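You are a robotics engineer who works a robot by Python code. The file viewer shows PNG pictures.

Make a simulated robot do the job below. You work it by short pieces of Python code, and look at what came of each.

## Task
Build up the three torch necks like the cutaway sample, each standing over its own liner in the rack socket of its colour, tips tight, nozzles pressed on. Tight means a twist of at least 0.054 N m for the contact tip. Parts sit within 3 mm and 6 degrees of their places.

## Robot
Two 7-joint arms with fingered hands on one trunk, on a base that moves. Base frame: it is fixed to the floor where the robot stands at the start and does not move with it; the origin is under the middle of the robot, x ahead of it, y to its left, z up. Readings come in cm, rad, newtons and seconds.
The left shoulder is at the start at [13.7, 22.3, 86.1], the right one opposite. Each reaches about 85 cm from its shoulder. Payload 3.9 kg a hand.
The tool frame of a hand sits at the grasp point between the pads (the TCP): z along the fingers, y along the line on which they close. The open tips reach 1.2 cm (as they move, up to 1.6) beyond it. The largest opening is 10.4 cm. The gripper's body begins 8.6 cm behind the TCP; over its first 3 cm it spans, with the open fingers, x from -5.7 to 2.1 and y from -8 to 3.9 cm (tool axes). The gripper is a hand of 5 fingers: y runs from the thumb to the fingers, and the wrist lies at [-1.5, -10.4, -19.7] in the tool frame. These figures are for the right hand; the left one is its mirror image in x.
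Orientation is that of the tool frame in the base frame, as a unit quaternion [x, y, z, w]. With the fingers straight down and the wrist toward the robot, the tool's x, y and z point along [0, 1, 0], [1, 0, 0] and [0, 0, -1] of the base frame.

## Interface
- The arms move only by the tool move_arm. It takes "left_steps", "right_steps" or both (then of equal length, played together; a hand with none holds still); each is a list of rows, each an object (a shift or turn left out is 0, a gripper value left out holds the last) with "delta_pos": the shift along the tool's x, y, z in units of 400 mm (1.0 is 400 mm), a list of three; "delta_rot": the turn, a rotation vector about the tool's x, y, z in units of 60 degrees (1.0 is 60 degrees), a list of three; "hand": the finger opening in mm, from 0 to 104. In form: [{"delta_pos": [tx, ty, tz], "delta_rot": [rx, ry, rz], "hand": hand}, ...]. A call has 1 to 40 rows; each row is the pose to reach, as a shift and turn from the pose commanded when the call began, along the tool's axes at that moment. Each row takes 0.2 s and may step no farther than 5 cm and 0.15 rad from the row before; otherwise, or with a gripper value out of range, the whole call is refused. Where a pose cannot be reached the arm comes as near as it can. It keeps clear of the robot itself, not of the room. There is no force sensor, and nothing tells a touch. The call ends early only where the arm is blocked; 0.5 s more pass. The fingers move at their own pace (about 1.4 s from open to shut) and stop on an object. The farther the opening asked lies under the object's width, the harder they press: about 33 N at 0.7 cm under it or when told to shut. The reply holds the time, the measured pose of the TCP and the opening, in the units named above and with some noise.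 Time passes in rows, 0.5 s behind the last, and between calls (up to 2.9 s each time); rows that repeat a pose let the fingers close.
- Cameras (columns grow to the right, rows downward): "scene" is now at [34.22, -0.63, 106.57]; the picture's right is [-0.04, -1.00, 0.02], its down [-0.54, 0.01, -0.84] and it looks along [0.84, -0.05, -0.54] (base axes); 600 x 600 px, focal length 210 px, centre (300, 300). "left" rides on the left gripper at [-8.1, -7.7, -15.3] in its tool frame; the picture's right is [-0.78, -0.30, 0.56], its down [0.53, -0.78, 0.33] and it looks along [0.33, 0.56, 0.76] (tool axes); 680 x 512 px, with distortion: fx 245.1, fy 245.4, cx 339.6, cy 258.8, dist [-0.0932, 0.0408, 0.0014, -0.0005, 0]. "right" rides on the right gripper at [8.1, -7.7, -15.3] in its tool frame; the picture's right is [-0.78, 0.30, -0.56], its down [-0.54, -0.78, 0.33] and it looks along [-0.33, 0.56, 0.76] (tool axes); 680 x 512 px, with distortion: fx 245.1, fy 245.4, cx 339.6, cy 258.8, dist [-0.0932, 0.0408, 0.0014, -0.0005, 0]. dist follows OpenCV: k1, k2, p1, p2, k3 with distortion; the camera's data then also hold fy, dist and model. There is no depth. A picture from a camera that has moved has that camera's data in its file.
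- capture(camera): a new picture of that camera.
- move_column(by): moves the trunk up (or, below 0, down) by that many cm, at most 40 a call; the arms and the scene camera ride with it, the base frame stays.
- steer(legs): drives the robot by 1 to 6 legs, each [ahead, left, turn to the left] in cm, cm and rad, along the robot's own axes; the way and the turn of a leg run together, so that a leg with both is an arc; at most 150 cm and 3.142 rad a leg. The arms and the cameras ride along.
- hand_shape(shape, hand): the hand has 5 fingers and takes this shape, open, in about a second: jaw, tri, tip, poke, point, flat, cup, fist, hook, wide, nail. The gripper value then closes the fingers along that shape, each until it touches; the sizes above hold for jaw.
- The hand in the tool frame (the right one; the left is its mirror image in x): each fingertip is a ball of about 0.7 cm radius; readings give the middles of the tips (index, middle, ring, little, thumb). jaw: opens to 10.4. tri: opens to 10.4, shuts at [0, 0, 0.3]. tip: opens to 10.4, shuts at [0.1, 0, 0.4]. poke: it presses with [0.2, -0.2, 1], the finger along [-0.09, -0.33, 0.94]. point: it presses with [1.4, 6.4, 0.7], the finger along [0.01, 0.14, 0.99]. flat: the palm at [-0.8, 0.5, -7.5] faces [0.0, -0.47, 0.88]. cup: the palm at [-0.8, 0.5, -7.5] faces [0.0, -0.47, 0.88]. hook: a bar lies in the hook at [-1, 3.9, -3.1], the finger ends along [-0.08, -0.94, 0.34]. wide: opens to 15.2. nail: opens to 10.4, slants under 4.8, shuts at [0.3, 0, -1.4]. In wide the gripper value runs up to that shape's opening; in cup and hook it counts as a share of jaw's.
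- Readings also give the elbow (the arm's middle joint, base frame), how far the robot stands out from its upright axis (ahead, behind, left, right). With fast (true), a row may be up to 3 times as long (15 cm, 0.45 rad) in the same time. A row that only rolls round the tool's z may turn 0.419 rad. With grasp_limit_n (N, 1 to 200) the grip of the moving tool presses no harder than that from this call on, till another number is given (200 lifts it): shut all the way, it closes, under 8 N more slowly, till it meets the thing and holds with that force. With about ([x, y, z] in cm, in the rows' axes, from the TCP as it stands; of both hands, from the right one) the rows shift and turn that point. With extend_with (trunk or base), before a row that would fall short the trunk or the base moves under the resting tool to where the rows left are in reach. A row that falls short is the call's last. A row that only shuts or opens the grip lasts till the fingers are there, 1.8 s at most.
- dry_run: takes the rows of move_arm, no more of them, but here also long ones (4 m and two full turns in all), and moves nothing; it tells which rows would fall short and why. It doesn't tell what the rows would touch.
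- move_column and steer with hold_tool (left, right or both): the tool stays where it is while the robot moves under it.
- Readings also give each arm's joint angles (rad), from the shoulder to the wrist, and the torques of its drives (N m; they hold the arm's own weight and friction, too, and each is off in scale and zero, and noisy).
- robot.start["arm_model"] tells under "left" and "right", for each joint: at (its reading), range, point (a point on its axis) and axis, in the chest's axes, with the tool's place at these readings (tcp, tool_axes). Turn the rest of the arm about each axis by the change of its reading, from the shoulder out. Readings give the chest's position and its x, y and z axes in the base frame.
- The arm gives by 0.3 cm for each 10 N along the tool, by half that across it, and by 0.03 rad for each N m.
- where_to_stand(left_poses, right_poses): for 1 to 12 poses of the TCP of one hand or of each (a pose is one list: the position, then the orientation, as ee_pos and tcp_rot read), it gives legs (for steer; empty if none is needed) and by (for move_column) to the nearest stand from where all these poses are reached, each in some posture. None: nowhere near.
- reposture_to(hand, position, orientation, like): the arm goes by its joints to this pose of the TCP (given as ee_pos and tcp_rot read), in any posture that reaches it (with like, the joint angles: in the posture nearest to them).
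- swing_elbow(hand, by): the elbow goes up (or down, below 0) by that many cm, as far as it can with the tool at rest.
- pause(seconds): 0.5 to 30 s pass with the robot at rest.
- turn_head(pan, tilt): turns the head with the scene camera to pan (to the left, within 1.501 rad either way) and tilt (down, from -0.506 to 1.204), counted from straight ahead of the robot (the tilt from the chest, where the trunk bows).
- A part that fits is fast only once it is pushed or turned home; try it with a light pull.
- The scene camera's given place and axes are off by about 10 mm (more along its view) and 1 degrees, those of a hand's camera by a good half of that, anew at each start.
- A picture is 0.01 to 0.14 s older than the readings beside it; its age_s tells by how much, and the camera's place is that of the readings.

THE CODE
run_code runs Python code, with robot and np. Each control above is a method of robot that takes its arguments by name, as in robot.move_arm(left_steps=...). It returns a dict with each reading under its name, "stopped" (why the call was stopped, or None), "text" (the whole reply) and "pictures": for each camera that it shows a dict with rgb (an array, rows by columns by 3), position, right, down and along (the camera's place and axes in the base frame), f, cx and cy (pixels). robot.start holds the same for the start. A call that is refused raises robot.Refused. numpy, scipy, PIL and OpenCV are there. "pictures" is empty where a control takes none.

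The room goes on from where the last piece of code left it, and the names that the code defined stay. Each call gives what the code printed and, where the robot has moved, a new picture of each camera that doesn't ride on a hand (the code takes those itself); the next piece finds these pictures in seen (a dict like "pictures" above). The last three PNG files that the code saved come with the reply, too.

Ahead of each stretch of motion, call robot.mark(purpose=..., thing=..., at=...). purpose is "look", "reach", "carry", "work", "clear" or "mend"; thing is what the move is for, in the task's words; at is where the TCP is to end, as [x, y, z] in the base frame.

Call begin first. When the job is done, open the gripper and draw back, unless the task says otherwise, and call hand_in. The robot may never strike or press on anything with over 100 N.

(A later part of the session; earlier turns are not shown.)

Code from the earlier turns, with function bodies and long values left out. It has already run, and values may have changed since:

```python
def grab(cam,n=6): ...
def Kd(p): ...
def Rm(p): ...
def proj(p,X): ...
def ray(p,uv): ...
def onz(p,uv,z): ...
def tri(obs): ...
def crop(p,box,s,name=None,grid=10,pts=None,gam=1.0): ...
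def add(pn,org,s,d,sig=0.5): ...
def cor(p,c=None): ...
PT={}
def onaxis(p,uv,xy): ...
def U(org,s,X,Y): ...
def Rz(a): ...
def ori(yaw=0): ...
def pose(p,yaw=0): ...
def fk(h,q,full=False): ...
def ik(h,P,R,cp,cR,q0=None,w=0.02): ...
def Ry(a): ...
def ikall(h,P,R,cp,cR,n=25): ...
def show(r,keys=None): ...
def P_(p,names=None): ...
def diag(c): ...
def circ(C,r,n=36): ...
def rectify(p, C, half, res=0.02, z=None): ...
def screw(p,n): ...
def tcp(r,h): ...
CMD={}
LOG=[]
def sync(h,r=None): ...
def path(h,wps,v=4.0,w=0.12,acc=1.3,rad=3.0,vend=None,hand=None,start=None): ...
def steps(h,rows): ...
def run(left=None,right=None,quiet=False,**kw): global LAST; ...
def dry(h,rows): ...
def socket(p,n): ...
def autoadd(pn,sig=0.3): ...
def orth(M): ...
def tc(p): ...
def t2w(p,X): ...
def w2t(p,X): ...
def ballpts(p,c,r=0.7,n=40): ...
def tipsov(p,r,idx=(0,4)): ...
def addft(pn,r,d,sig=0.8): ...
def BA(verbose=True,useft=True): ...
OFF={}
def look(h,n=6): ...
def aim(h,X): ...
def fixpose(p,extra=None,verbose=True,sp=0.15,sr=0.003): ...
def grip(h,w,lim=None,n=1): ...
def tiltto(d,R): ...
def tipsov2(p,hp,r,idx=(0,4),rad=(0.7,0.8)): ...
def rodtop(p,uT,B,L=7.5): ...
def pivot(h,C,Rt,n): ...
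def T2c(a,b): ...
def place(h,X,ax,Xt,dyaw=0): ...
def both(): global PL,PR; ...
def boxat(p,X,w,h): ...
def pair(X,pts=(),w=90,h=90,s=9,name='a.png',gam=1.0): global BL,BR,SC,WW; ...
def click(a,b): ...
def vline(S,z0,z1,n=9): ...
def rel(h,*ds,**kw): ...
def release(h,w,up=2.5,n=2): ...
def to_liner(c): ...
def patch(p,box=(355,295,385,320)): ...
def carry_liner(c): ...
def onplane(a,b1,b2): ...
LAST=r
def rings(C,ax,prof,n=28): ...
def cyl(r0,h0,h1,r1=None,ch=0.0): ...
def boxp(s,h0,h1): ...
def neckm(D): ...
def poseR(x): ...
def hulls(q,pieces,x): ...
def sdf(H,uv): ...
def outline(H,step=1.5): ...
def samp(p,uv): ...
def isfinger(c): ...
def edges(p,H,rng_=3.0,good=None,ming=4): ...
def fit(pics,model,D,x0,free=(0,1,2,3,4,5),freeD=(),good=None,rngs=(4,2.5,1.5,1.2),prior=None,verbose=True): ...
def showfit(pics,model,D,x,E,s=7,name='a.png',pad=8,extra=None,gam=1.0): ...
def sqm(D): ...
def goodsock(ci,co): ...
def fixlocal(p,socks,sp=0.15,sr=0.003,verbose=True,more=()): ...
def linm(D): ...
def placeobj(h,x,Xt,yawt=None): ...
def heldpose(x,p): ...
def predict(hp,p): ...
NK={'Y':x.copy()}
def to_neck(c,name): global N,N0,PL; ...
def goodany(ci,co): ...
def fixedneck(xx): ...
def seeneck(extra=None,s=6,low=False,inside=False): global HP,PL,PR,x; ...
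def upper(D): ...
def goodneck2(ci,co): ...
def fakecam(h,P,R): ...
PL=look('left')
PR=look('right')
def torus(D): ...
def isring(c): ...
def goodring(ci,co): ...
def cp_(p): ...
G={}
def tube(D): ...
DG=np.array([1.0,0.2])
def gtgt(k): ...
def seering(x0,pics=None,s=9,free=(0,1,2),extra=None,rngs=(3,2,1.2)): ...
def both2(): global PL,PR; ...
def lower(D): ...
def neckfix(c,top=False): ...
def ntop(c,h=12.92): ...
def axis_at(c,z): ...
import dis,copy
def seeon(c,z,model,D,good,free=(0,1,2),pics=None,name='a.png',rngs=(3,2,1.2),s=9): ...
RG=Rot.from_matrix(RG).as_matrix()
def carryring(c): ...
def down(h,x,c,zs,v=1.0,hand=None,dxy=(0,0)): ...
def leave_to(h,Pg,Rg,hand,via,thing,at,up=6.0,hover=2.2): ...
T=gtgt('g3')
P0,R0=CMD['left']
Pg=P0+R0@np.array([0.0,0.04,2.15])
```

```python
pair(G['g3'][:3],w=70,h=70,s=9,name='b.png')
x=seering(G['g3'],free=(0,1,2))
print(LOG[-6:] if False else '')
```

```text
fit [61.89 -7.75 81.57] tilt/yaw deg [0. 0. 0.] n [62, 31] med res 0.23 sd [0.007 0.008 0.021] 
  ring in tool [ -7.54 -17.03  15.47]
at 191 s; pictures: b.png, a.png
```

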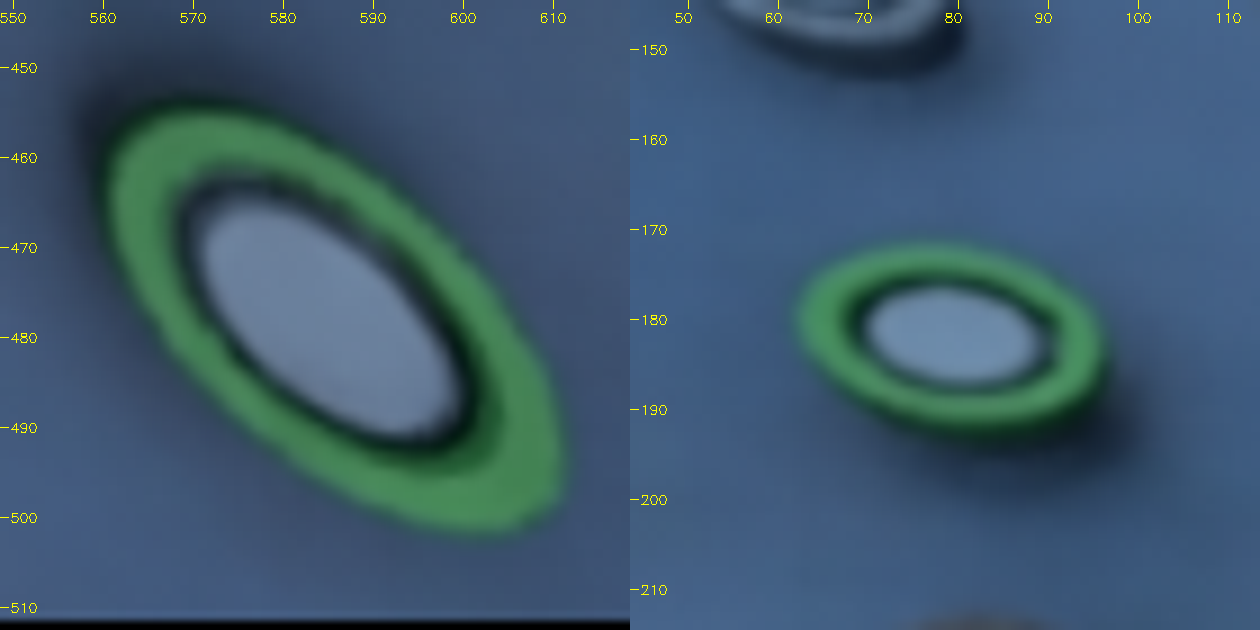

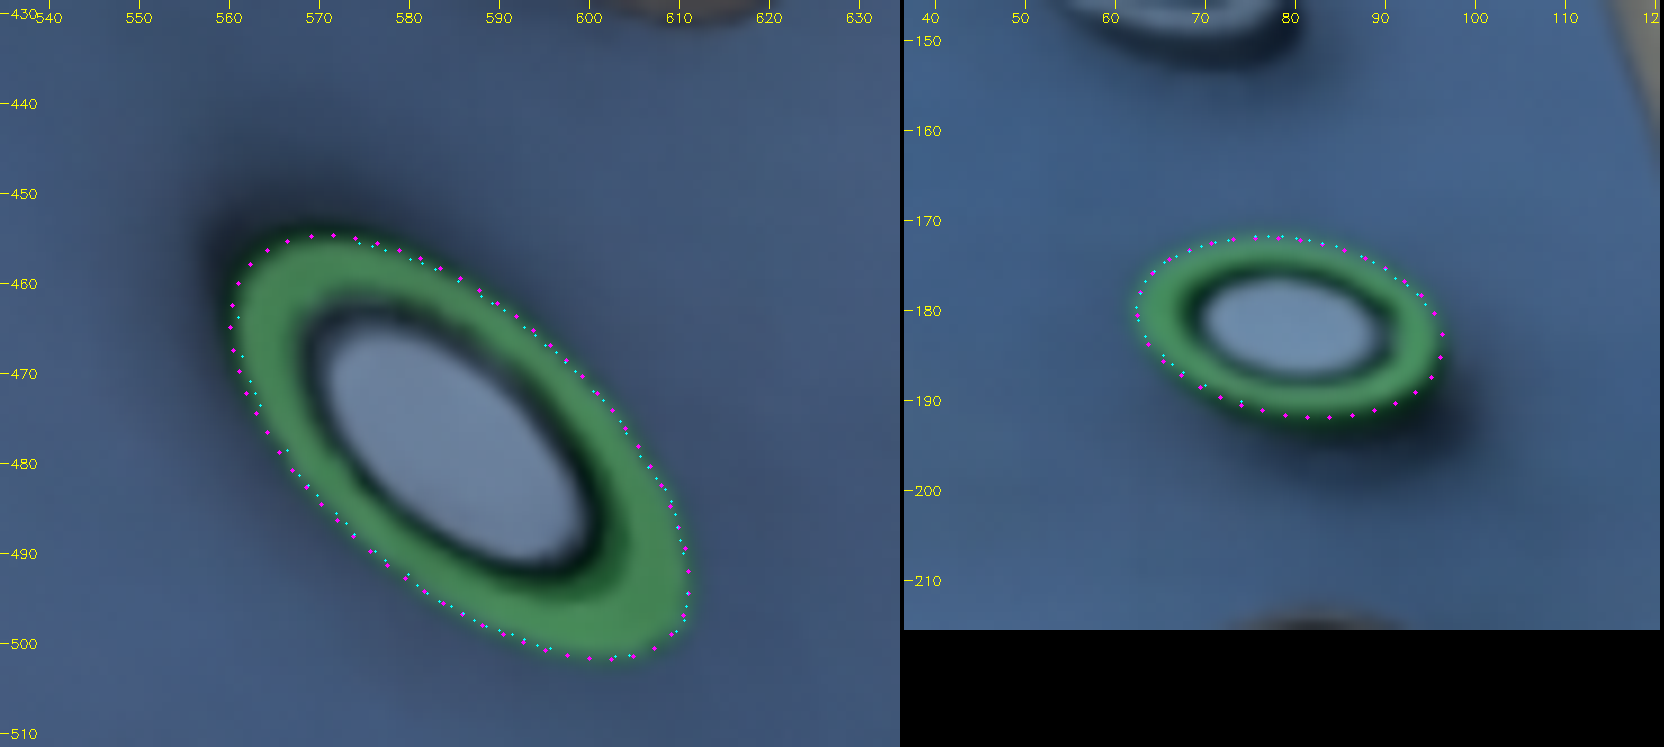

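```python
G['g3'][:2]=(61.87,-7.73)
T=gtgt('g3'); T[2]=81.84
robot.mark(purpose='mend',thing='green seal ring',at=[float(v) for v in T])
Pg=T-np.array([-0.08,0.25,0.04])
P0,R0=CMD['left']
rows=path('left',[(P0+(-0.5,0,1.5),R0),(np.array([68,-10,96.0]),-45),(Pg+(0,0,6),-45),(Pg+(0,0,1.5),-45),(Pg,-45)],v=3.5,acc=0.9,rad=1.5,hand=35)
print(np.array([r[0] for r in rows]).round(1).tolist())
run(left=rows)
both2()
x=seering(G['g3'],free=(0,1,2))
```

```text
[[79.9, -13.9, 96.8], [79.2, -13.8, 97.6], [77.3, -13.2, 97.5], [74.5, -12.2, 97.0], [71.5, -11.2, 96.5], [68.5, -10.2, 96.0], [66.4, -9.5, 93.8], [64.5, -8.8, 91.2], [62.6, -8.2, 88.6], [62.0, -8.0, 85.9], [62.0, -8.0, 83.7], [62.0, -8.0, 82.4], [62.0, -8.0, 81.8]]
left t 194.4 pos [62.03 -7.71 82.04] err [0.04 0.31 0.24] rot err [0.001 0.003 0.   ] w 3.58 q [1.201, 0.565, -1.901, 2.143, 0.38, -0.991, 1.173] tq [12.7, -1.15, 6.18, 3.12, -0.5, 0.39, 0.02]
L137 TCPc [61.95 -7.79 81.91] off [-0.03  0.23  0.11] rot [-0.16  0.15  0.05]
R138 TCPc [ 76.08 -30.32  99.11] off [0.08 0.18 0.11] rot [ 0.18  0.17 -0.24]
  local left [61.95 -7.74 81.93] off [-0.03  0.27  0.13] sd [0.02 0.02 0.03] ['mFL', 'mFR', 'mNR', 'rNL'] [78, 0, 19, 68] med 0.26
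  local right [ 76.04 -30.34  98.96] off [ 0.04  0.16 -0.04] sd [0.04 0.02 0.03] ['mFR', 'mNR', 'rFL', 'rFR', 'rNL'] [51, 47, 53, 47] med 0.12
fit [61.88 -7.81 81.63] tilt/yaw deg [0. 0. 0.] n [29, 21] med res 0.14 sd [0.008 0.007 0.012] 
  ring in tool [-0.1  -0.01  0.3 ]
at 194 s; pictures: scene, a.png
```

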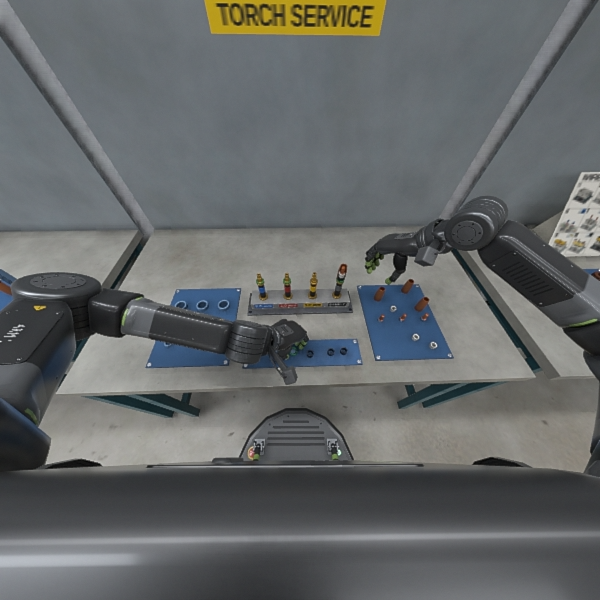

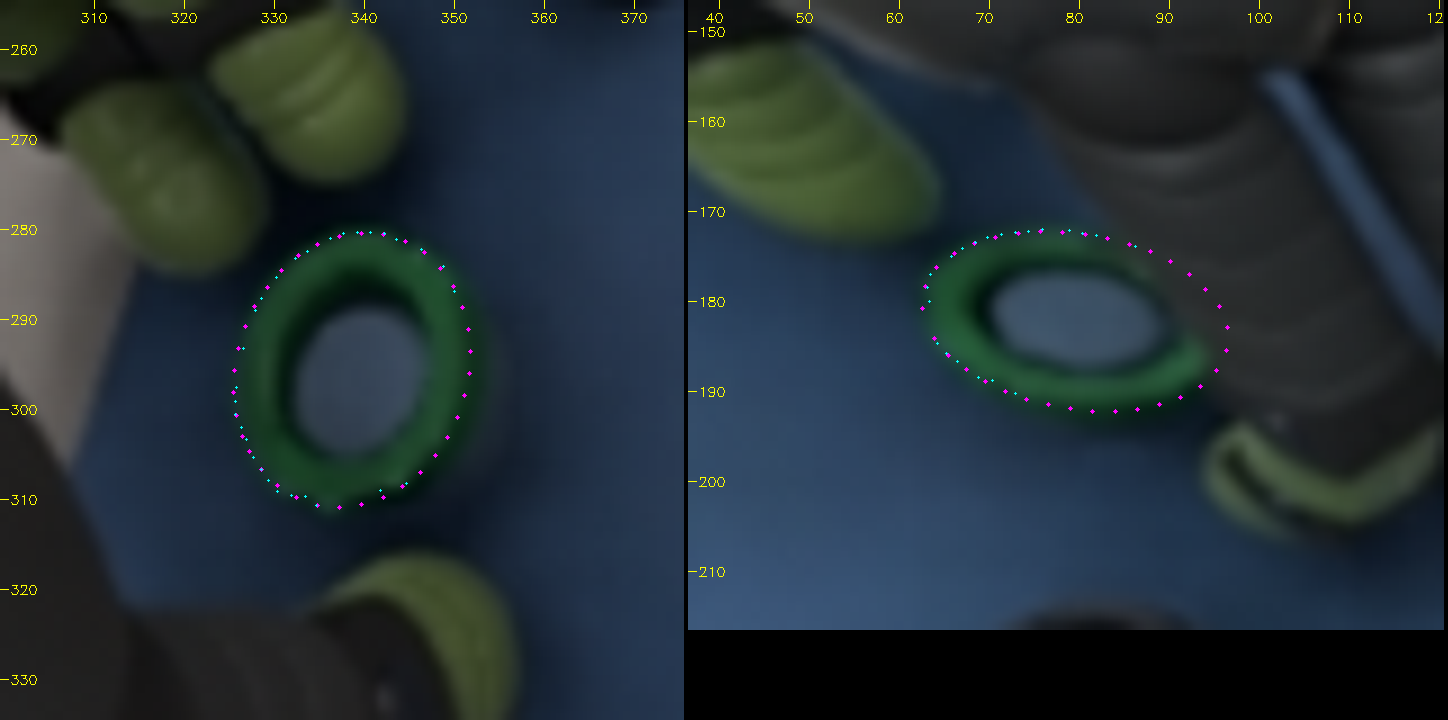

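```python
P0,R0=CMD['left']
Pg=P0+R0@np.array([-0.06,0.0,0.1])
run(left=[(Pg,R0,30)],quiet=True)
grip('left',17,5)
run(left=rel('left',(0,0,2.0),v=0.8,hand=17))
both2()
P,R=tc(PL)
x=seering(np.r_[P+R@np.array([-0.03,0,0.3]),0,0,0],free=(0,1,2,3,4))
```

```text
left t 196.7 pos [61.88 -7.8  81.86] err [-0.06  0.26  0.16] rot err [-0.001  0.002  0.   ] w 1.8 q [1.196, 0.564, -1.901, 2.142, 0.377, -0.991, 1.175] tq [13.54, -1.21, 6.46, 2.29, -0.69, 0.62, -0.05]
  tips [-0.81, 1.69, 0.39] [0.83, 1.56, 0.29] [-0.04, -1.76, 0.3]
left t 198.0 pos [61.96 -7.83 83.79] err [0.02 0.23 0.09] rot err [-0.001  0.002  0.   ] w 1.91 q [1.244, 0.567, -1.895, 2.18, 0.424, -1.016, 1.178] tq [13.81, -0.23, 6.03, 2.84, -0.38, 0.39, -0.06]
L139 TCPc [61.98 -8.01 83.74] off [0.04 0.05 0.04] rot [-0.12  0.12 -0.08]
R140 TCPc [ 76.09 -30.33  99.09] off [0.09 0.17 0.09] rot [ 0.19  0.18 -0.24]
  local left [61.95 -7.86 83.72] off [0.01 0.2  0.02] sd [0.02 0.02 0.02] ['mFL', 'mNL', 'mFR', 'mNR', 'rNL'] [82, 1, 4, 58] med 0.24
  local right [ 76.04 -30.35  98.95] off [ 0.04  0.15 -0.05] sd [0.04 0.02 0.03] ['mFR', 'mNR', 'rFL', 'rFR', 'rNL'] [51, 45, 59, 50] med 0.13
fit [62.   -7.95 83.37] tilt/yaw deg [ 6.7  -6.18  0.  ] n [23, 16] med res 0.13 sd [0.013 0.009 0.022 0.027 0.024] 
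  ring in tool [-0.03  0.1   0.35]
at 198 s; pictures: scene, a.png
```

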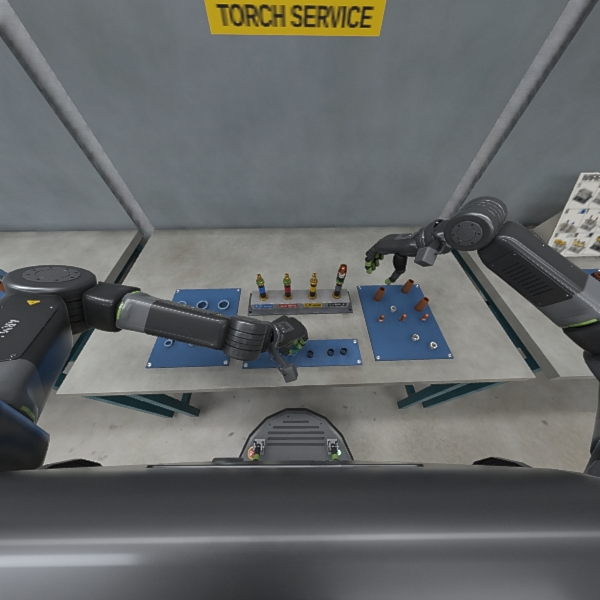

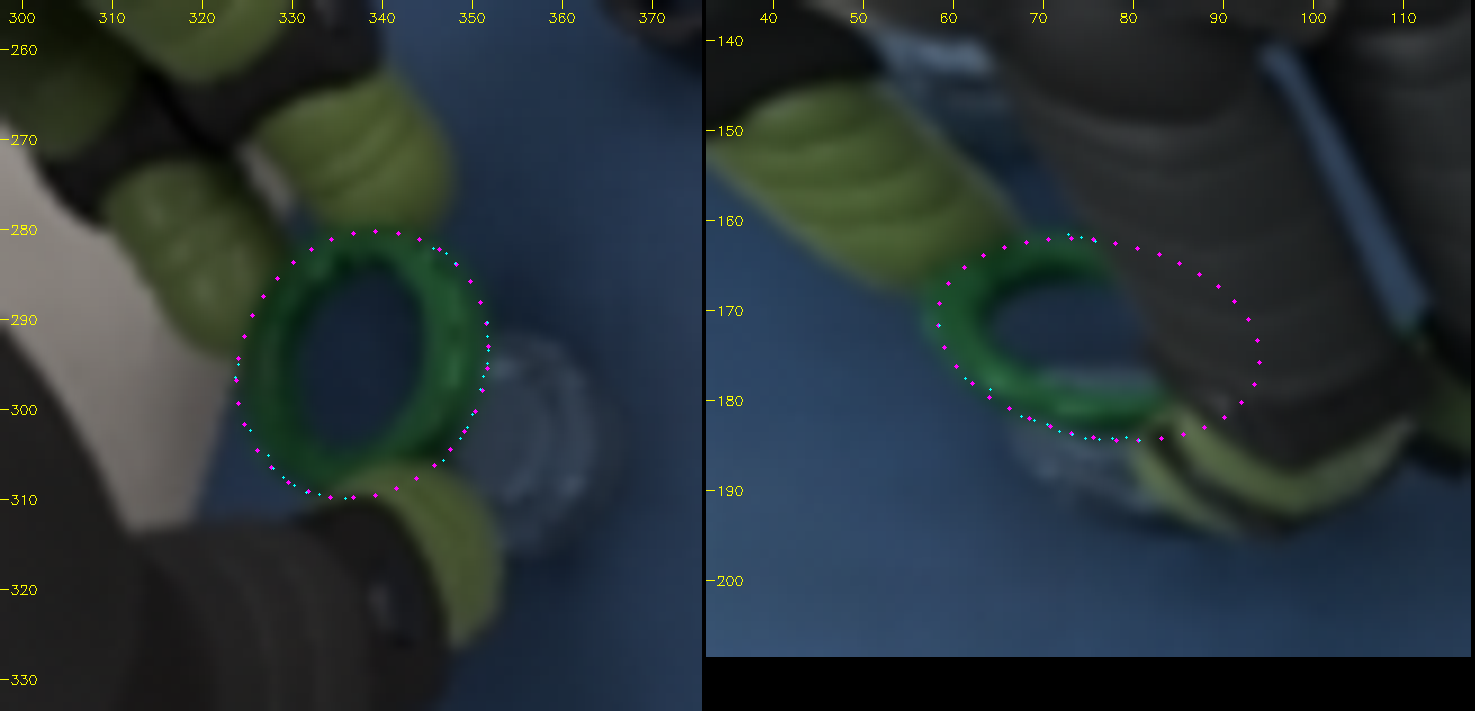

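```python
def carry(h,x,c,z,thing,hand,zend,over=1.5,vias=None,v=3.0):
    P0,R0=CMD[h]; S=np.array(axis_at(c,z),float)
    robot.mark(purpose='carry',thing=thing,at=[float(S[0]),float(S[1]),zend])
    Pt,Rt=placeobj(h,x,S,np.degrees(x[5]))
    Pt=Pt+OFF[h]-OFFRK[h]
    vias=vias if vias is not None else [(P0+(2,0,8),R0),(Pt+(-6,0,over+0.5),Rt)]
    rows=path(h,vias+[(Pt+(0,0,over),Rt),(Pt,Rt)],v=v,acc=0.8,rad=2.0,hand=hand)
    print(np.array([r[0] for r in rows]).round(1).tolist())
    return rows
OFFRK={'left':np.array([0.06,0.26,0.0]),'right':np.array([0.03,0.16,-0.03])}
hp=heldpose(x,PL)
run(left=carry('left',x,'Y',95.8,'green seal ring',17,92.1))
both2()
x=seering(predict(hp,PL),free=(0,1,2,3,4))
```

```text
[[62.1, -8.1, 84.2], [62.4, -8.1, 85.3], [62.8, -8.1, 87.2], [63.4, -8.1, 89.7], [64.5, -8.4, 92.0], [66.6, -9.6, 93.4], [68.7, -10.8, 94.7], [70.8, -12.0, 96.1], [73.0, -13.2, 97.4], [75.4, -13.8, 98.0], [78.0, -13.8, 97.8], [79.6, -13.8, 97.4], [80.0, -13.8, 96.6], [80.1, -13.8, 96.1]]
left t 201.9 pos [ 80.01 -13.63  96.41] err [-0.04  0.21  0.27] rot err [ 0.003 -0.001  0.001] w 1.95 q [1.538, 0.38, -1.686, 1.567, 1.349, -0.789, 0.538] tq [19.27, -0.5, 7.8, 0.05, -0.12, 0.79, -0.01]
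L141 TCPc [ 80.12 -13.69  96.2 ] off [0.06 0.14 0.06] rot [ 0.22 -0.09 -0.15]
R142 TCPc [ 76.1  -30.33  99.09] off [0.1  0.17 0.09] rot [ 0.19  0.19 -0.24]
  local left [ 80.14 -13.52  96.18] off [0.08 0.32 0.04] sd [0.02 0.02 0.02] ['mFR', 'mNR', 'rFL', 'rNL'] [61, 66, 45, 25] med 0.21
  local right [ 76.02 -30.37  98.95] off [ 0.02  0.13 -0.05] sd [0.03 0.02 0.03] ['mFL', 'mFR', 'mNR', 'rFL', 'rFR', 'rNL'] [42, 41, 49, 44] med 0.16
fit [ 80.12 -13.68  95.83] tilt/yaw deg [-1.09  1.72 -0.1 ] n [25, 22] med res 0.1 sd [0.013 0.011 0.016 0.016 0.015] 
  ring in tool [-0.07  0.1   0.36]
at 202 s; pictures: scene, a.png
```

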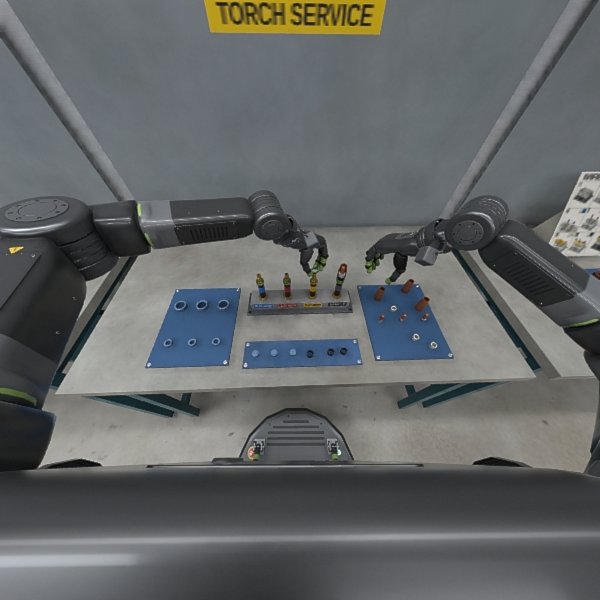

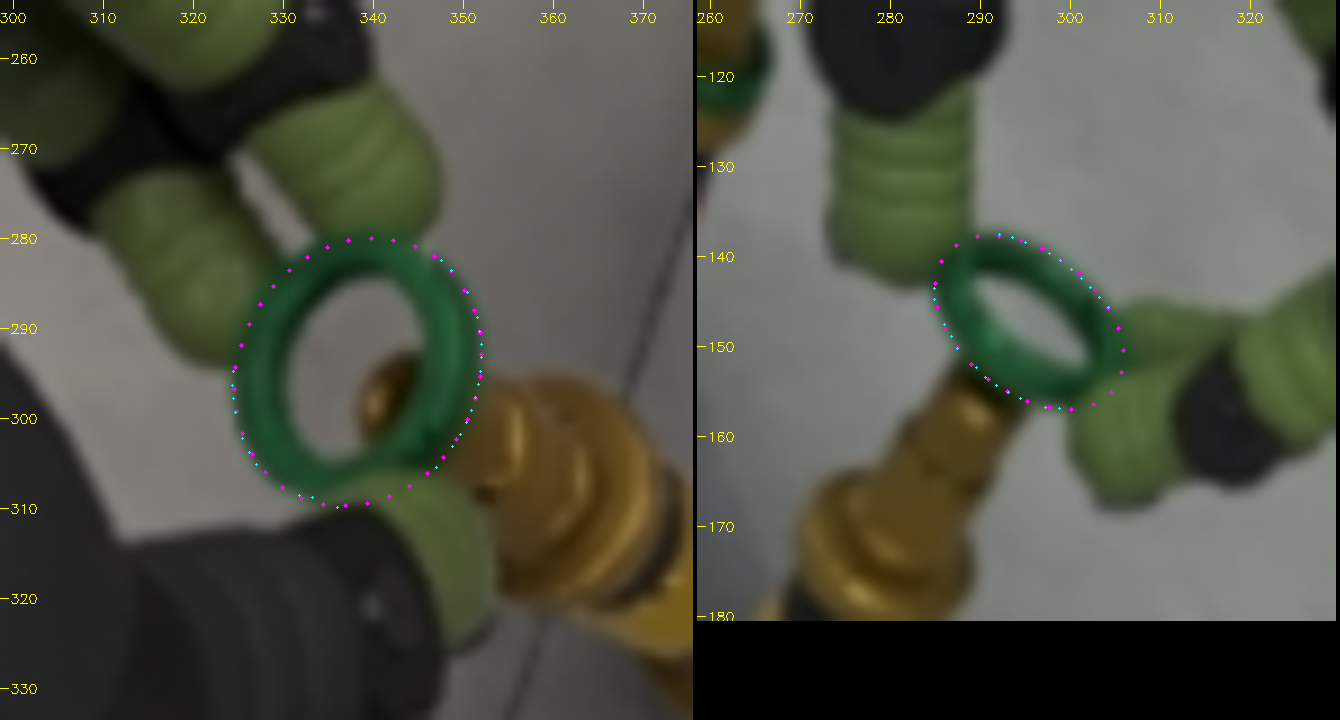

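```python
hp=heldpose(x,PL)
rows=down('left',x,'Y',[95.2,92.6,91.6],hand=17,dxy=(0,-0.03),v=0.9)
print(np.array([r[0] for r in rows]).round(2).tolist())
run(left=rows)
both2()
x=seering(np.r_[PT['sY'][:2],91.85,0,0,0],free=(0,1,2))
```

```text
[[80.06, -13.85, 96.02], [80.06, -13.88, 95.74], [80.06, -13.9, 95.26], [80.06, -13.9, 94.47], [80.06, -13.9, 93.67], [80.05, -13.9, 92.87], [80.05, -13.9, 92.2], [80.05, -13.9, 91.91]]
left t 203.9 pos [ 80.17 -13.77  92.07] err [0.12 0.13 0.16] rot err [0.002 0.005 0.003] w 1.95 q [1.457, 0.361, -1.702, 1.508, 1.347, -0.73, 0.384] tq [17.28, -1.53, 6.56, 0.51, 0.08, 0.71, -0.06]
L143 TCPc [ 80.09 -13.83  92.08] off [0.04 0.07 0.17] rot [0.17 0.31 0.16]
R144 TCPc [ 76.1  -30.33  99.09] off [0.1  0.17 0.09] rot [ 0.18  0.18 -0.23]
  local left [ 80.14 -13.57  91.99] off [0.09 0.32 0.08] sd [0.01 0.01 0.01] ['mFR', 'mNR', 'rNL'] [70, 44, 45, 30] med 0.18
  local right [ 76.04 -30.36  98.95] off [ 0.04  0.14 -0.05] sd [0.03 0.02 0.03] ['mFL', 'mFR', 'mNR', 'rFL', 'rFR', 'rNL'] [51, 40, 42, 43] med 0.15
fit [ 80.1  -13.7   91.87] tilt/yaw deg [0. 0. 0.] n [21, 7] med res 0.11 sd [0.025 0.01  0.038] 
  ring in tool [-0.09  0.07  0.14]
at 204 s; pictures: scene, a.png
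```

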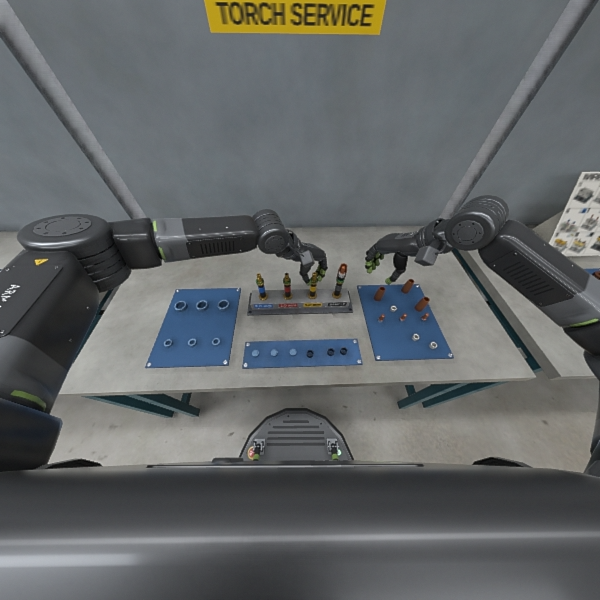

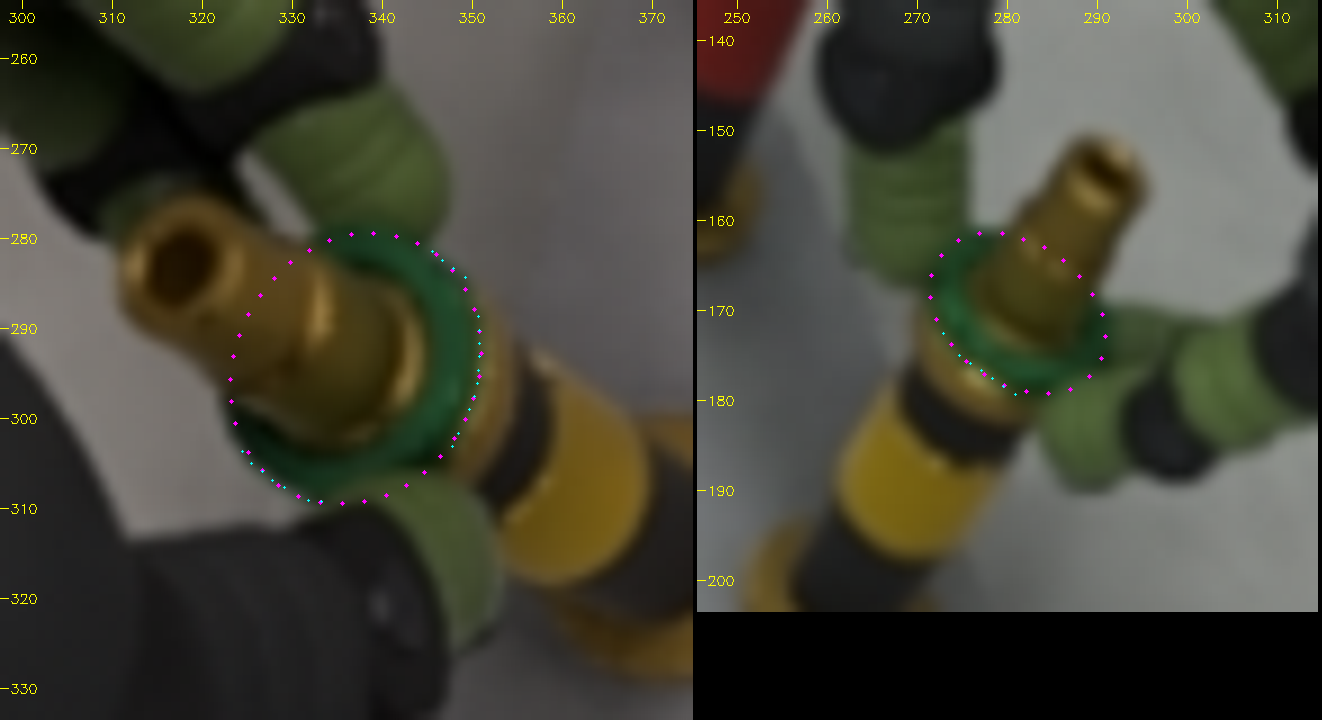

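```python
robot.mark(purpose='clear',thing='green seal ring on the yellow neck',at=[80.1,-13.7,98.0])
grip('left',35)
def btgt(k): return np.array([G[k][0],G[k][1],81.68])-ori(-45)@np.array([0,0.03,0])
T=btgt('b1'); Pg=T-np.array([-0.05,0.25,0.05])
run(left=leave_to('left',Pg,ori(-45),33,(68,-13,96),'black insulator sleeve',T))
both2()
xr=seeon(PT['sY'],91.8,torus,DG,goodring,free=(2,),pics=[PR],name='b.png')
pair(G['b1'][:3]+(0,0,0.6),w=60,h=60,s=11,gam=0.6)
```

```text
left t 205.6 pos [ 79.98 -13.68  91.98] err [-0.07  0.22  0.07] rot err [0.004 0.006 0.003] w 3.45 q [1.457, 0.361, -1.702, 1.508, 1.346, -0.73, 0.386] tq [18.85, -0.92, 7.75, 0.32, 0.0, 0.92, -0.05]
  tips [-0.92, 2.31, 0.38] [0.91, 2.4, 0.4] [0.11, -2.49, 0.27]
[[80.1, -13.9, 92.7], [80.1, -13.9, 94.6], [80.0, -13.9, 96.7], [78.6, -13.8, 97.7], [75.4, -13.6, 97.2], [72.2, -13.3, 96.7], [69.1, -13.1, 96.1], [66.6, -13.0, 94.3], [64.6, -12.9, 91.7], [62.6, -12.9, 89.1], [61.4, -12.9, 86.6], [61.4, -12.9, 84.6], [61.4, -12.9, 83.8]]
left t 208.6 pos [ 61.31 -12.75  83.85] err [-0.06  0.13  0.02] rot err [0.005 0.004 0.002] w 3.3 q [1.278, 0.386, -1.923, 2.112, 0.443, -1.075, 1.283] tq [14.29, -0.79, 6.31, 2.79, -0.57, 0.38, -0.01]
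L145 TCPc [ 61.42 -12.67  83.9 ] off [0.05 0.21 0.07] rot [ 0.27  0.31 -0.02]
R146 TCPc [ 76.09 -30.35  99.08] off [0.09 0.15 0.08] rot [ 0.19  0.2  -0.25]
  local left [ 61.33 -12.71  83.83] off [-0.04  0.17 -0.  ] sd [0.02 0.03 0.03] ['mFL', 'mFR', 'mNR', 'rNL'] [66, 1, 0, 17] med 0.26
  local right [ 76.05 -30.37  98.93] off [ 0.05  0.13 -0.07] sd [0.04 0.02 0.03] ['mFR', 'mNR', 'rFL', 'rFR', 'rNL'] [53, 46, 59, 48] med 0.14
fit [ 80.14 -13.68  91.78] tilt/yaw deg [0. 0. 0.] n [20] med res 0.13 sd [0.019]
at 209 s; pictures: scene, b.png, a.png
```

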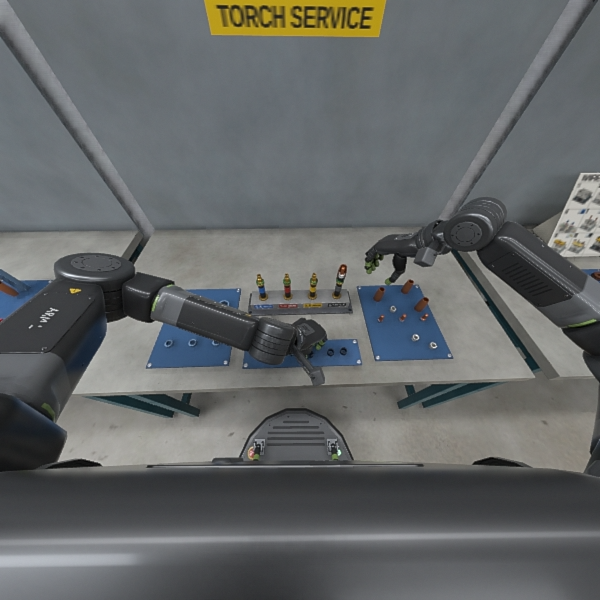

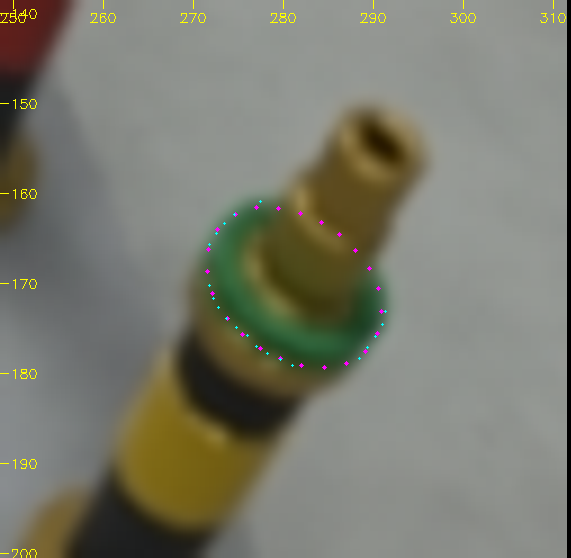

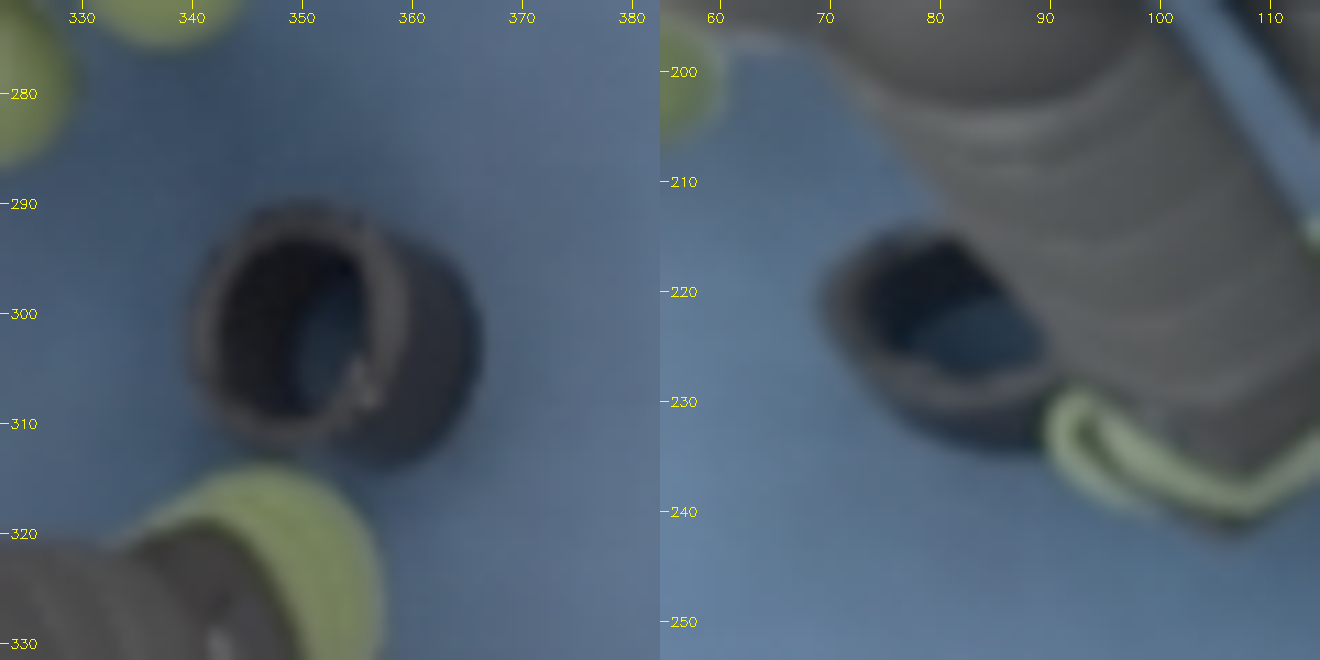

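```python
print(PL['rgb'].dtype,PL['rgb'].max(), PL['rgb'][303,362],PL['rgb'][303,372],PL['rgb'][292,350],PR['rgb'][232,83],PR['rgb'][238,83],PR['rgb'][212,95])
dis.dis(goodring)
def goodblack(ci,co):
    li=ci.mean(-1); lo=co.mean(-1)
    return (li<62)&(lo>li+8)&~isfinger(co)&~isfinger(ci)&(np.abs(ci[...,0]-ci[...,1])<14)
def goodblack_plate(ci,co): return goodblack(ci,co)&(co[...,2]>1.3*co[...,0])
DB=np.array([0.95,1.35])
x0=np.r_[G['b1'][:3],0,0,0]
x,D,E=fit([PL,PR],tube,DB,x0,free=(0,1),freeD=(0,1),good=goodblack_plate,rngs=(3,2,1.2))
showfit([PL,PR],tube,D,x,E,s=10,pad=14,gam=0.6)
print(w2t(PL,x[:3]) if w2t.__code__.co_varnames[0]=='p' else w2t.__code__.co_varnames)
```

```text
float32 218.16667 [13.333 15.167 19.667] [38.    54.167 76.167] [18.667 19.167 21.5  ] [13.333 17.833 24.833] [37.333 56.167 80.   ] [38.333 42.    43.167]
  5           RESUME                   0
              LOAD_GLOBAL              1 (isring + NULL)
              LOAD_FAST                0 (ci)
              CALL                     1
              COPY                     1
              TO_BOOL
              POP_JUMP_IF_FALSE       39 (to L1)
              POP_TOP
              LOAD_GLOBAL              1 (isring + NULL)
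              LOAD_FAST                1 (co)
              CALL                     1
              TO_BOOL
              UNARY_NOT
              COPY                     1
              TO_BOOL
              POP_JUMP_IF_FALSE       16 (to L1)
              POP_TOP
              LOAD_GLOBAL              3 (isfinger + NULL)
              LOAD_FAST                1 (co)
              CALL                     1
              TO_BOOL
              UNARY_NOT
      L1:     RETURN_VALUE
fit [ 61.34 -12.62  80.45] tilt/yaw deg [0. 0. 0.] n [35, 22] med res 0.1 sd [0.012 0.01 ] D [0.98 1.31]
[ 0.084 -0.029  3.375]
at 209 s; pictures: a.png
```

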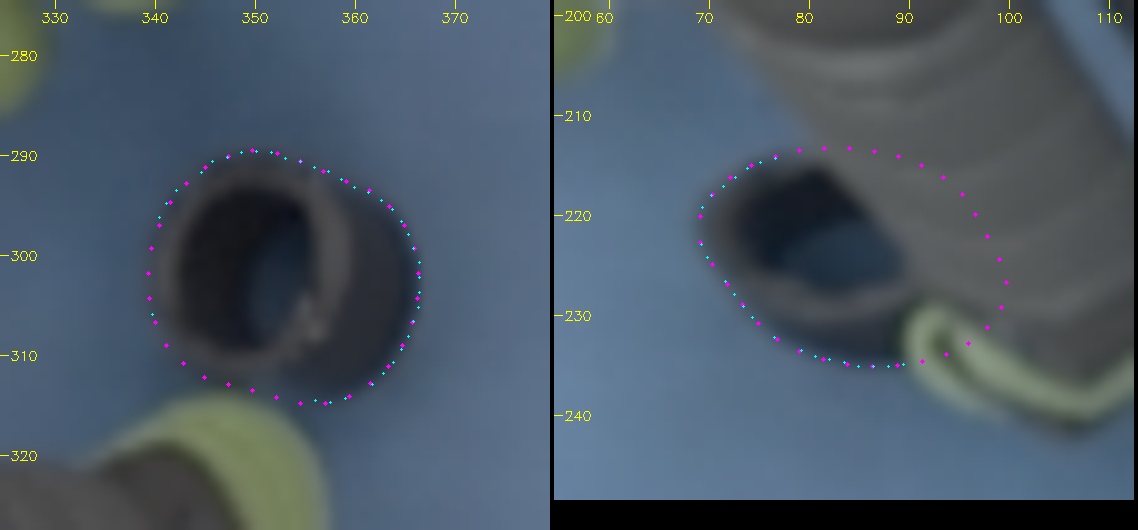

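```python
DB=np.array([0.97,1.33])
P0,R0=CMD['left']
Pg=P0+R0@np.array([0.08,-0.06,2.22])
run(left=path('left',[(Pg,R0)],v=1.2,acc=0.6,hand=33))
grip('left',12,5)
robot.mark(purpose='carry',thing='black insulator sleeve',at=[79.5,2.3,93.1])
run(left=rel('left',(0,0,2.0),v=0.8,hand=12))
both2()
def seetube(x0,D,good,h='left',free=(0,1,2,3,4),freeD=(),rngs=(3,2,1.2),s=10,gam=0.6,pics=None,name='a.png'):
    pics=pics or [PL,PR]
    x,D2,E=fit(pics,tube,D,x0,free=free,freeD=freeD,good=good,rngs=rngs)
    print('  base in tool',w2t(PL if h=='left' else PR,x[:3]).round(2))
    showfit(pics,tube,D2,x,E,s=s,pad=18,gam=gam,name=name)
    return x
P,R=tc(PL)
x=seetube(np.r_[P+R@np.array([0,0.03,1.18]),0,0,0],DB,goodblack_plate)
```

```text
left t 209.9 pos [ 61.28 -12.57  81.68] err [-0.1   0.21  0.07] rot err [0.003 0.003 0.002] w 3.3 q [1.229, 0.387, -1.939, 2.072, 0.387, -1.047, 1.281] tq [12.57, -1.78, 5.51, 2.87, -0.35, 0.35, -0.02]
left t 210.9 pos [ 61.32 -12.55  81.79] err [-0.06  0.23  0.18] rot err [0.002 0.005 0.002] w 1.6 q [1.229, 0.389, -1.939, 2.072, 0.387, -1.047, 1.281] tq [13.59, -1.2, 5.23, 2.22, -0.16, 0.13, -0.11]
  tips [-0.95, 1.55, 0.39] [0.86, 1.36, 0.45] [-0.02, -1.49, 0.17]
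left t 212.4 pos [ 61.38 -12.6   83.76] err [-0.    0.18  0.15] rot err [0.005 0.004 0.002] w 1.59 q [1.276, 0.389, -1.927, 2.112, 0.438, -1.072, 1.283] tq [14.4, -1.74, 6.39, 2.22, -0.45, 0.31, -0.02]
L147 TCPc [ 61.31 -12.55  83.61] off [-0.07  0.22 -0.  ] rot [0.14 0.23 0.03]
R148 TCPc [ 76.1  -30.33  99.12] off [0.1  0.17 0.12] rot [ 0.21  0.16 -0.21]
  local left [ 61.34 -12.55  83.67] off [-0.04  0.23  0.06] sd [0.02 0.03 0.03] ['mFL', 'mFR', 'mNR', 'rNL'] [67, 0, 0, 21] med 0.21
  local right [ 76.05 -30.34  98.96] off [ 0.05  0.16 -0.04] sd [0.04 0.02 0.03] ['mFR', 'mNR', 'rFL', 'rFR', 'rNL'] [52, 47, 47, 49] med 0.14
fit [ 61.37 -12.67  82.43] tilt/yaw deg [1.15 0.97 0.  ] n [22, 14] med res 0.06 sd [0.016 0.017 0.017 0.023 0.021] 
  base in tool [-0.06  0.11  1.24]
at 212 s; pictures: scene, a.png
```

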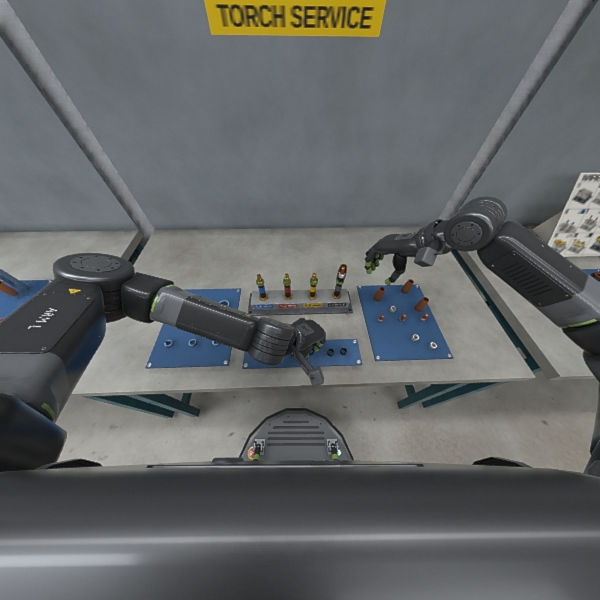

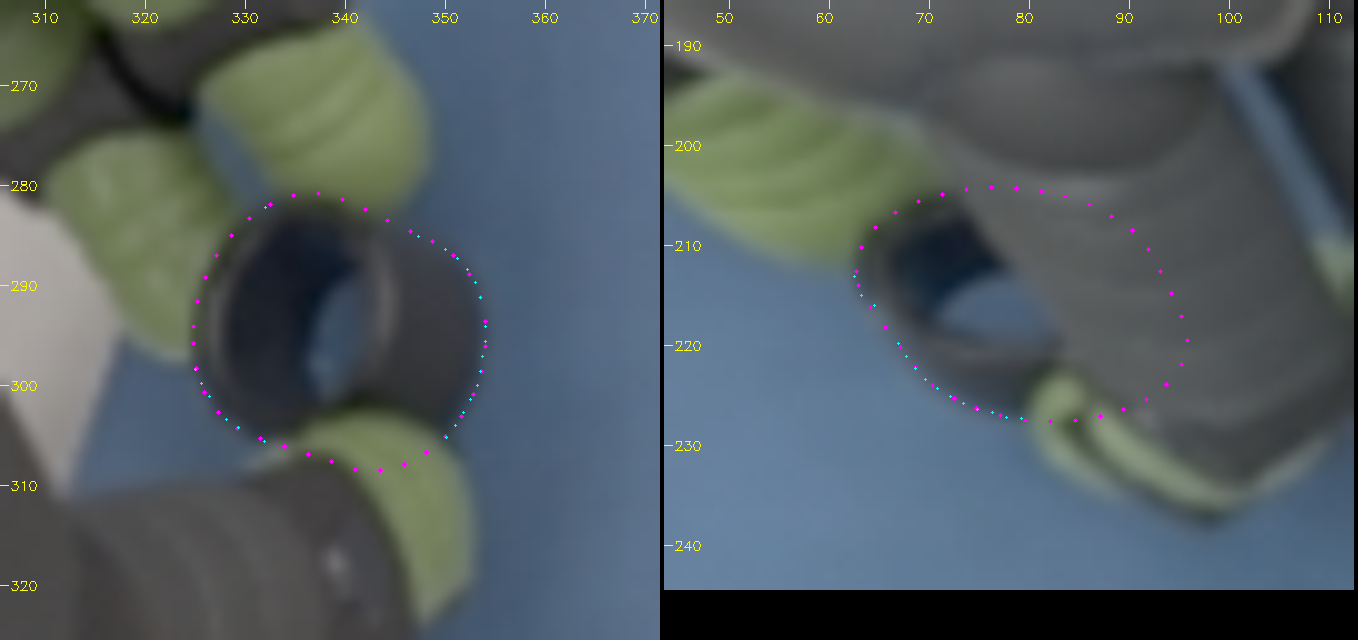

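```python
hp=heldpose(x,PL)
run(left=carry('left',x,'B',95.35,'black insulator sleeve',12,93.2))
both2()
x=seetube(predict(hp,PL),DB,goodblack)
print(axis_at('B',95))
```

```text
[[61.5, -12.8, 84.1], [61.8, -12.8, 85.3], [62.3, -12.8, 87.1], [62.9, -12.8, 89.7], [63.8, -12.1, 91.8], [65.3, -10.0, 92.9], [66.7, -7.8, 93.9], [68.2, -5.6, 95.0], [69.7, -3.4, 96.0], [71.1, -1.2, 97.0], [72.6, 1.0, 98.0], [74.7, 2.1, 98.5], [77.3, 2.2, 98.3], [78.9, 2.2, 97.8], [79.3, 2.2, 97.0], [79.4, 2.2, 96.6]]
left t 215.9 pos [79.48  2.44 96.74] err [0.08 0.27 0.15] rot err [ 0.004 -0.001  0.001] w 1.52 q [1.698, 0.78, -1.873, 1.838, 1.344, -0.695, 0.391] tq [16.1, -1.46, 7.55, -0.45, -0.15, 0.95, 0.01]
L149 TCPc [79.55  2.5  96.73] off [0.16 0.33 0.15] rot [ 0.2   0.02 -0.01]
R150 TCPc [ 76.09 -30.28  99.12] off [0.09 0.22 0.12] rot [ 0.14  0.17 -0.25]
  local left [79.48  2.45 96.67] off [0.08 0.28 0.08] sd [0.03 0.02 0.03] ['mFL', 'mFR', 'lFR'] [55, 43, 59, 52] med 0.15
  local right [ 76.03 -30.29  98.99] off [ 0.03  0.21 -0.01] sd [0.03 0.02 0.03] ['mFL', 'mFR', 'mNR', 'rFL', 'rFR', 'rNL'] [54, 44, 56, 51] med 0.13
fit [79.48  2.28 95.43] tilt/yaw deg [-0.6   3.96 -0.14] n [30, 24] med res 0.13 sd [0.015 0.014 0.012 0.02  0.024] 
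  base in tool [-0.12  0.09  1.24]
[79.502  2.287 95.   ]
at 216 s; pictures: scene, a.png
```

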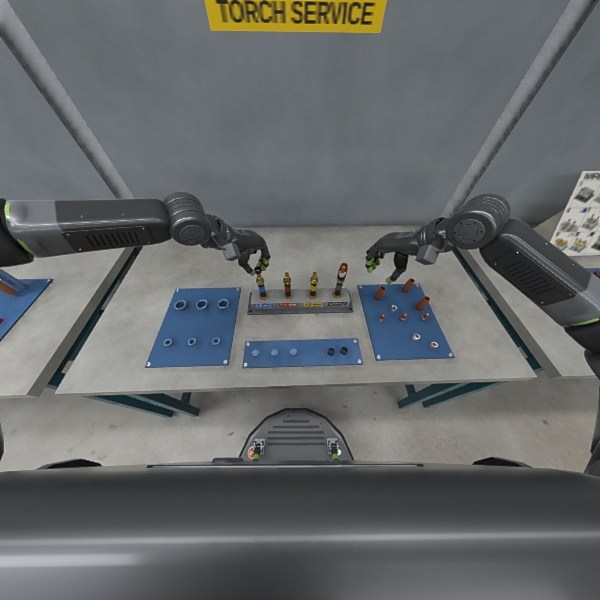

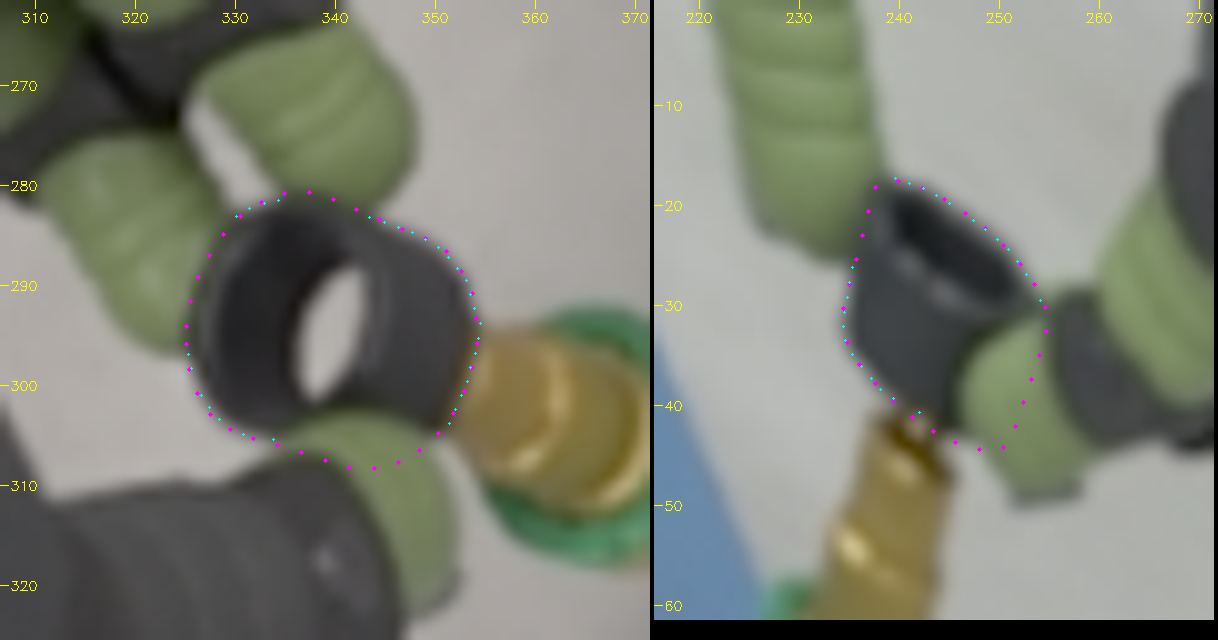

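```python
x[3:5]*=0.8
rows=down('left',x,'B',[94.9,93.7,92.7],hand=12,dxy=(0,-0.02),v=0.6)
print(np.array([r[0] for r in rows]).round(2).tolist())
hp=heldpose(x,PL)
run(left=rows)
both2()
x=seetube(predict(hp,PL),DB,goodblack)
```

```text
[[79.39, 2.17, 96.49], [79.39, 2.16, 96.31], [79.38, 2.16, 96.11], [79.37, 2.15, 95.72], [79.37, 2.15, 95.19], [79.37, 2.15, 94.66], [79.37, 2.15, 94.14], [79.37, 2.15, 93.86]]
left t 217.8 pos [79.47  2.51 94.04] err [0.1  0.36 0.18] rot err [0.002 0.002 0.004] w 1.52 q [1.628, 0.791, -1.88, 1.813, 1.36, -0.6, 0.188] tq [15.96, -0.79, 7.43, -0.24, -0.03, 0.93, -0.01]
L151 TCPc [79.38  2.4  93.95] off [0.01 0.24 0.09] rot [0.11 0.23 0.24]
R152 TCPc [ 76.09 -30.27  99.11] off [0.09 0.23 0.11] rot [ 0.17  0.18 -0.23]
  local left [79.39  2.5  93.85] off [ 0.02  0.35 -0.01] sd [0.02 0.01 0.02] ['mFL', 'mFR', 'lFR'] [51, 52, 71, 64] med 0.15
  local right [ 76.04 -30.27  98.98] off [ 0.04  0.23 -0.02] sd [0.03 0.02 0.03] ['mFL', 'mFR', 'mNR', 'rFL', 'rFR', 'rNL'] [58, 40, 54, 46] med 0.15
fit [79.46  2.3  92.61] tilt/yaw deg [-1.08 -3.36 -7.98] n [23, 9] med res 0.14 sd [0.03  0.032 0.027 0.036 0.055] 
  base in tool [-0.12  0.14  1.24]
at 218 s; pictures: scene, a.png
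```

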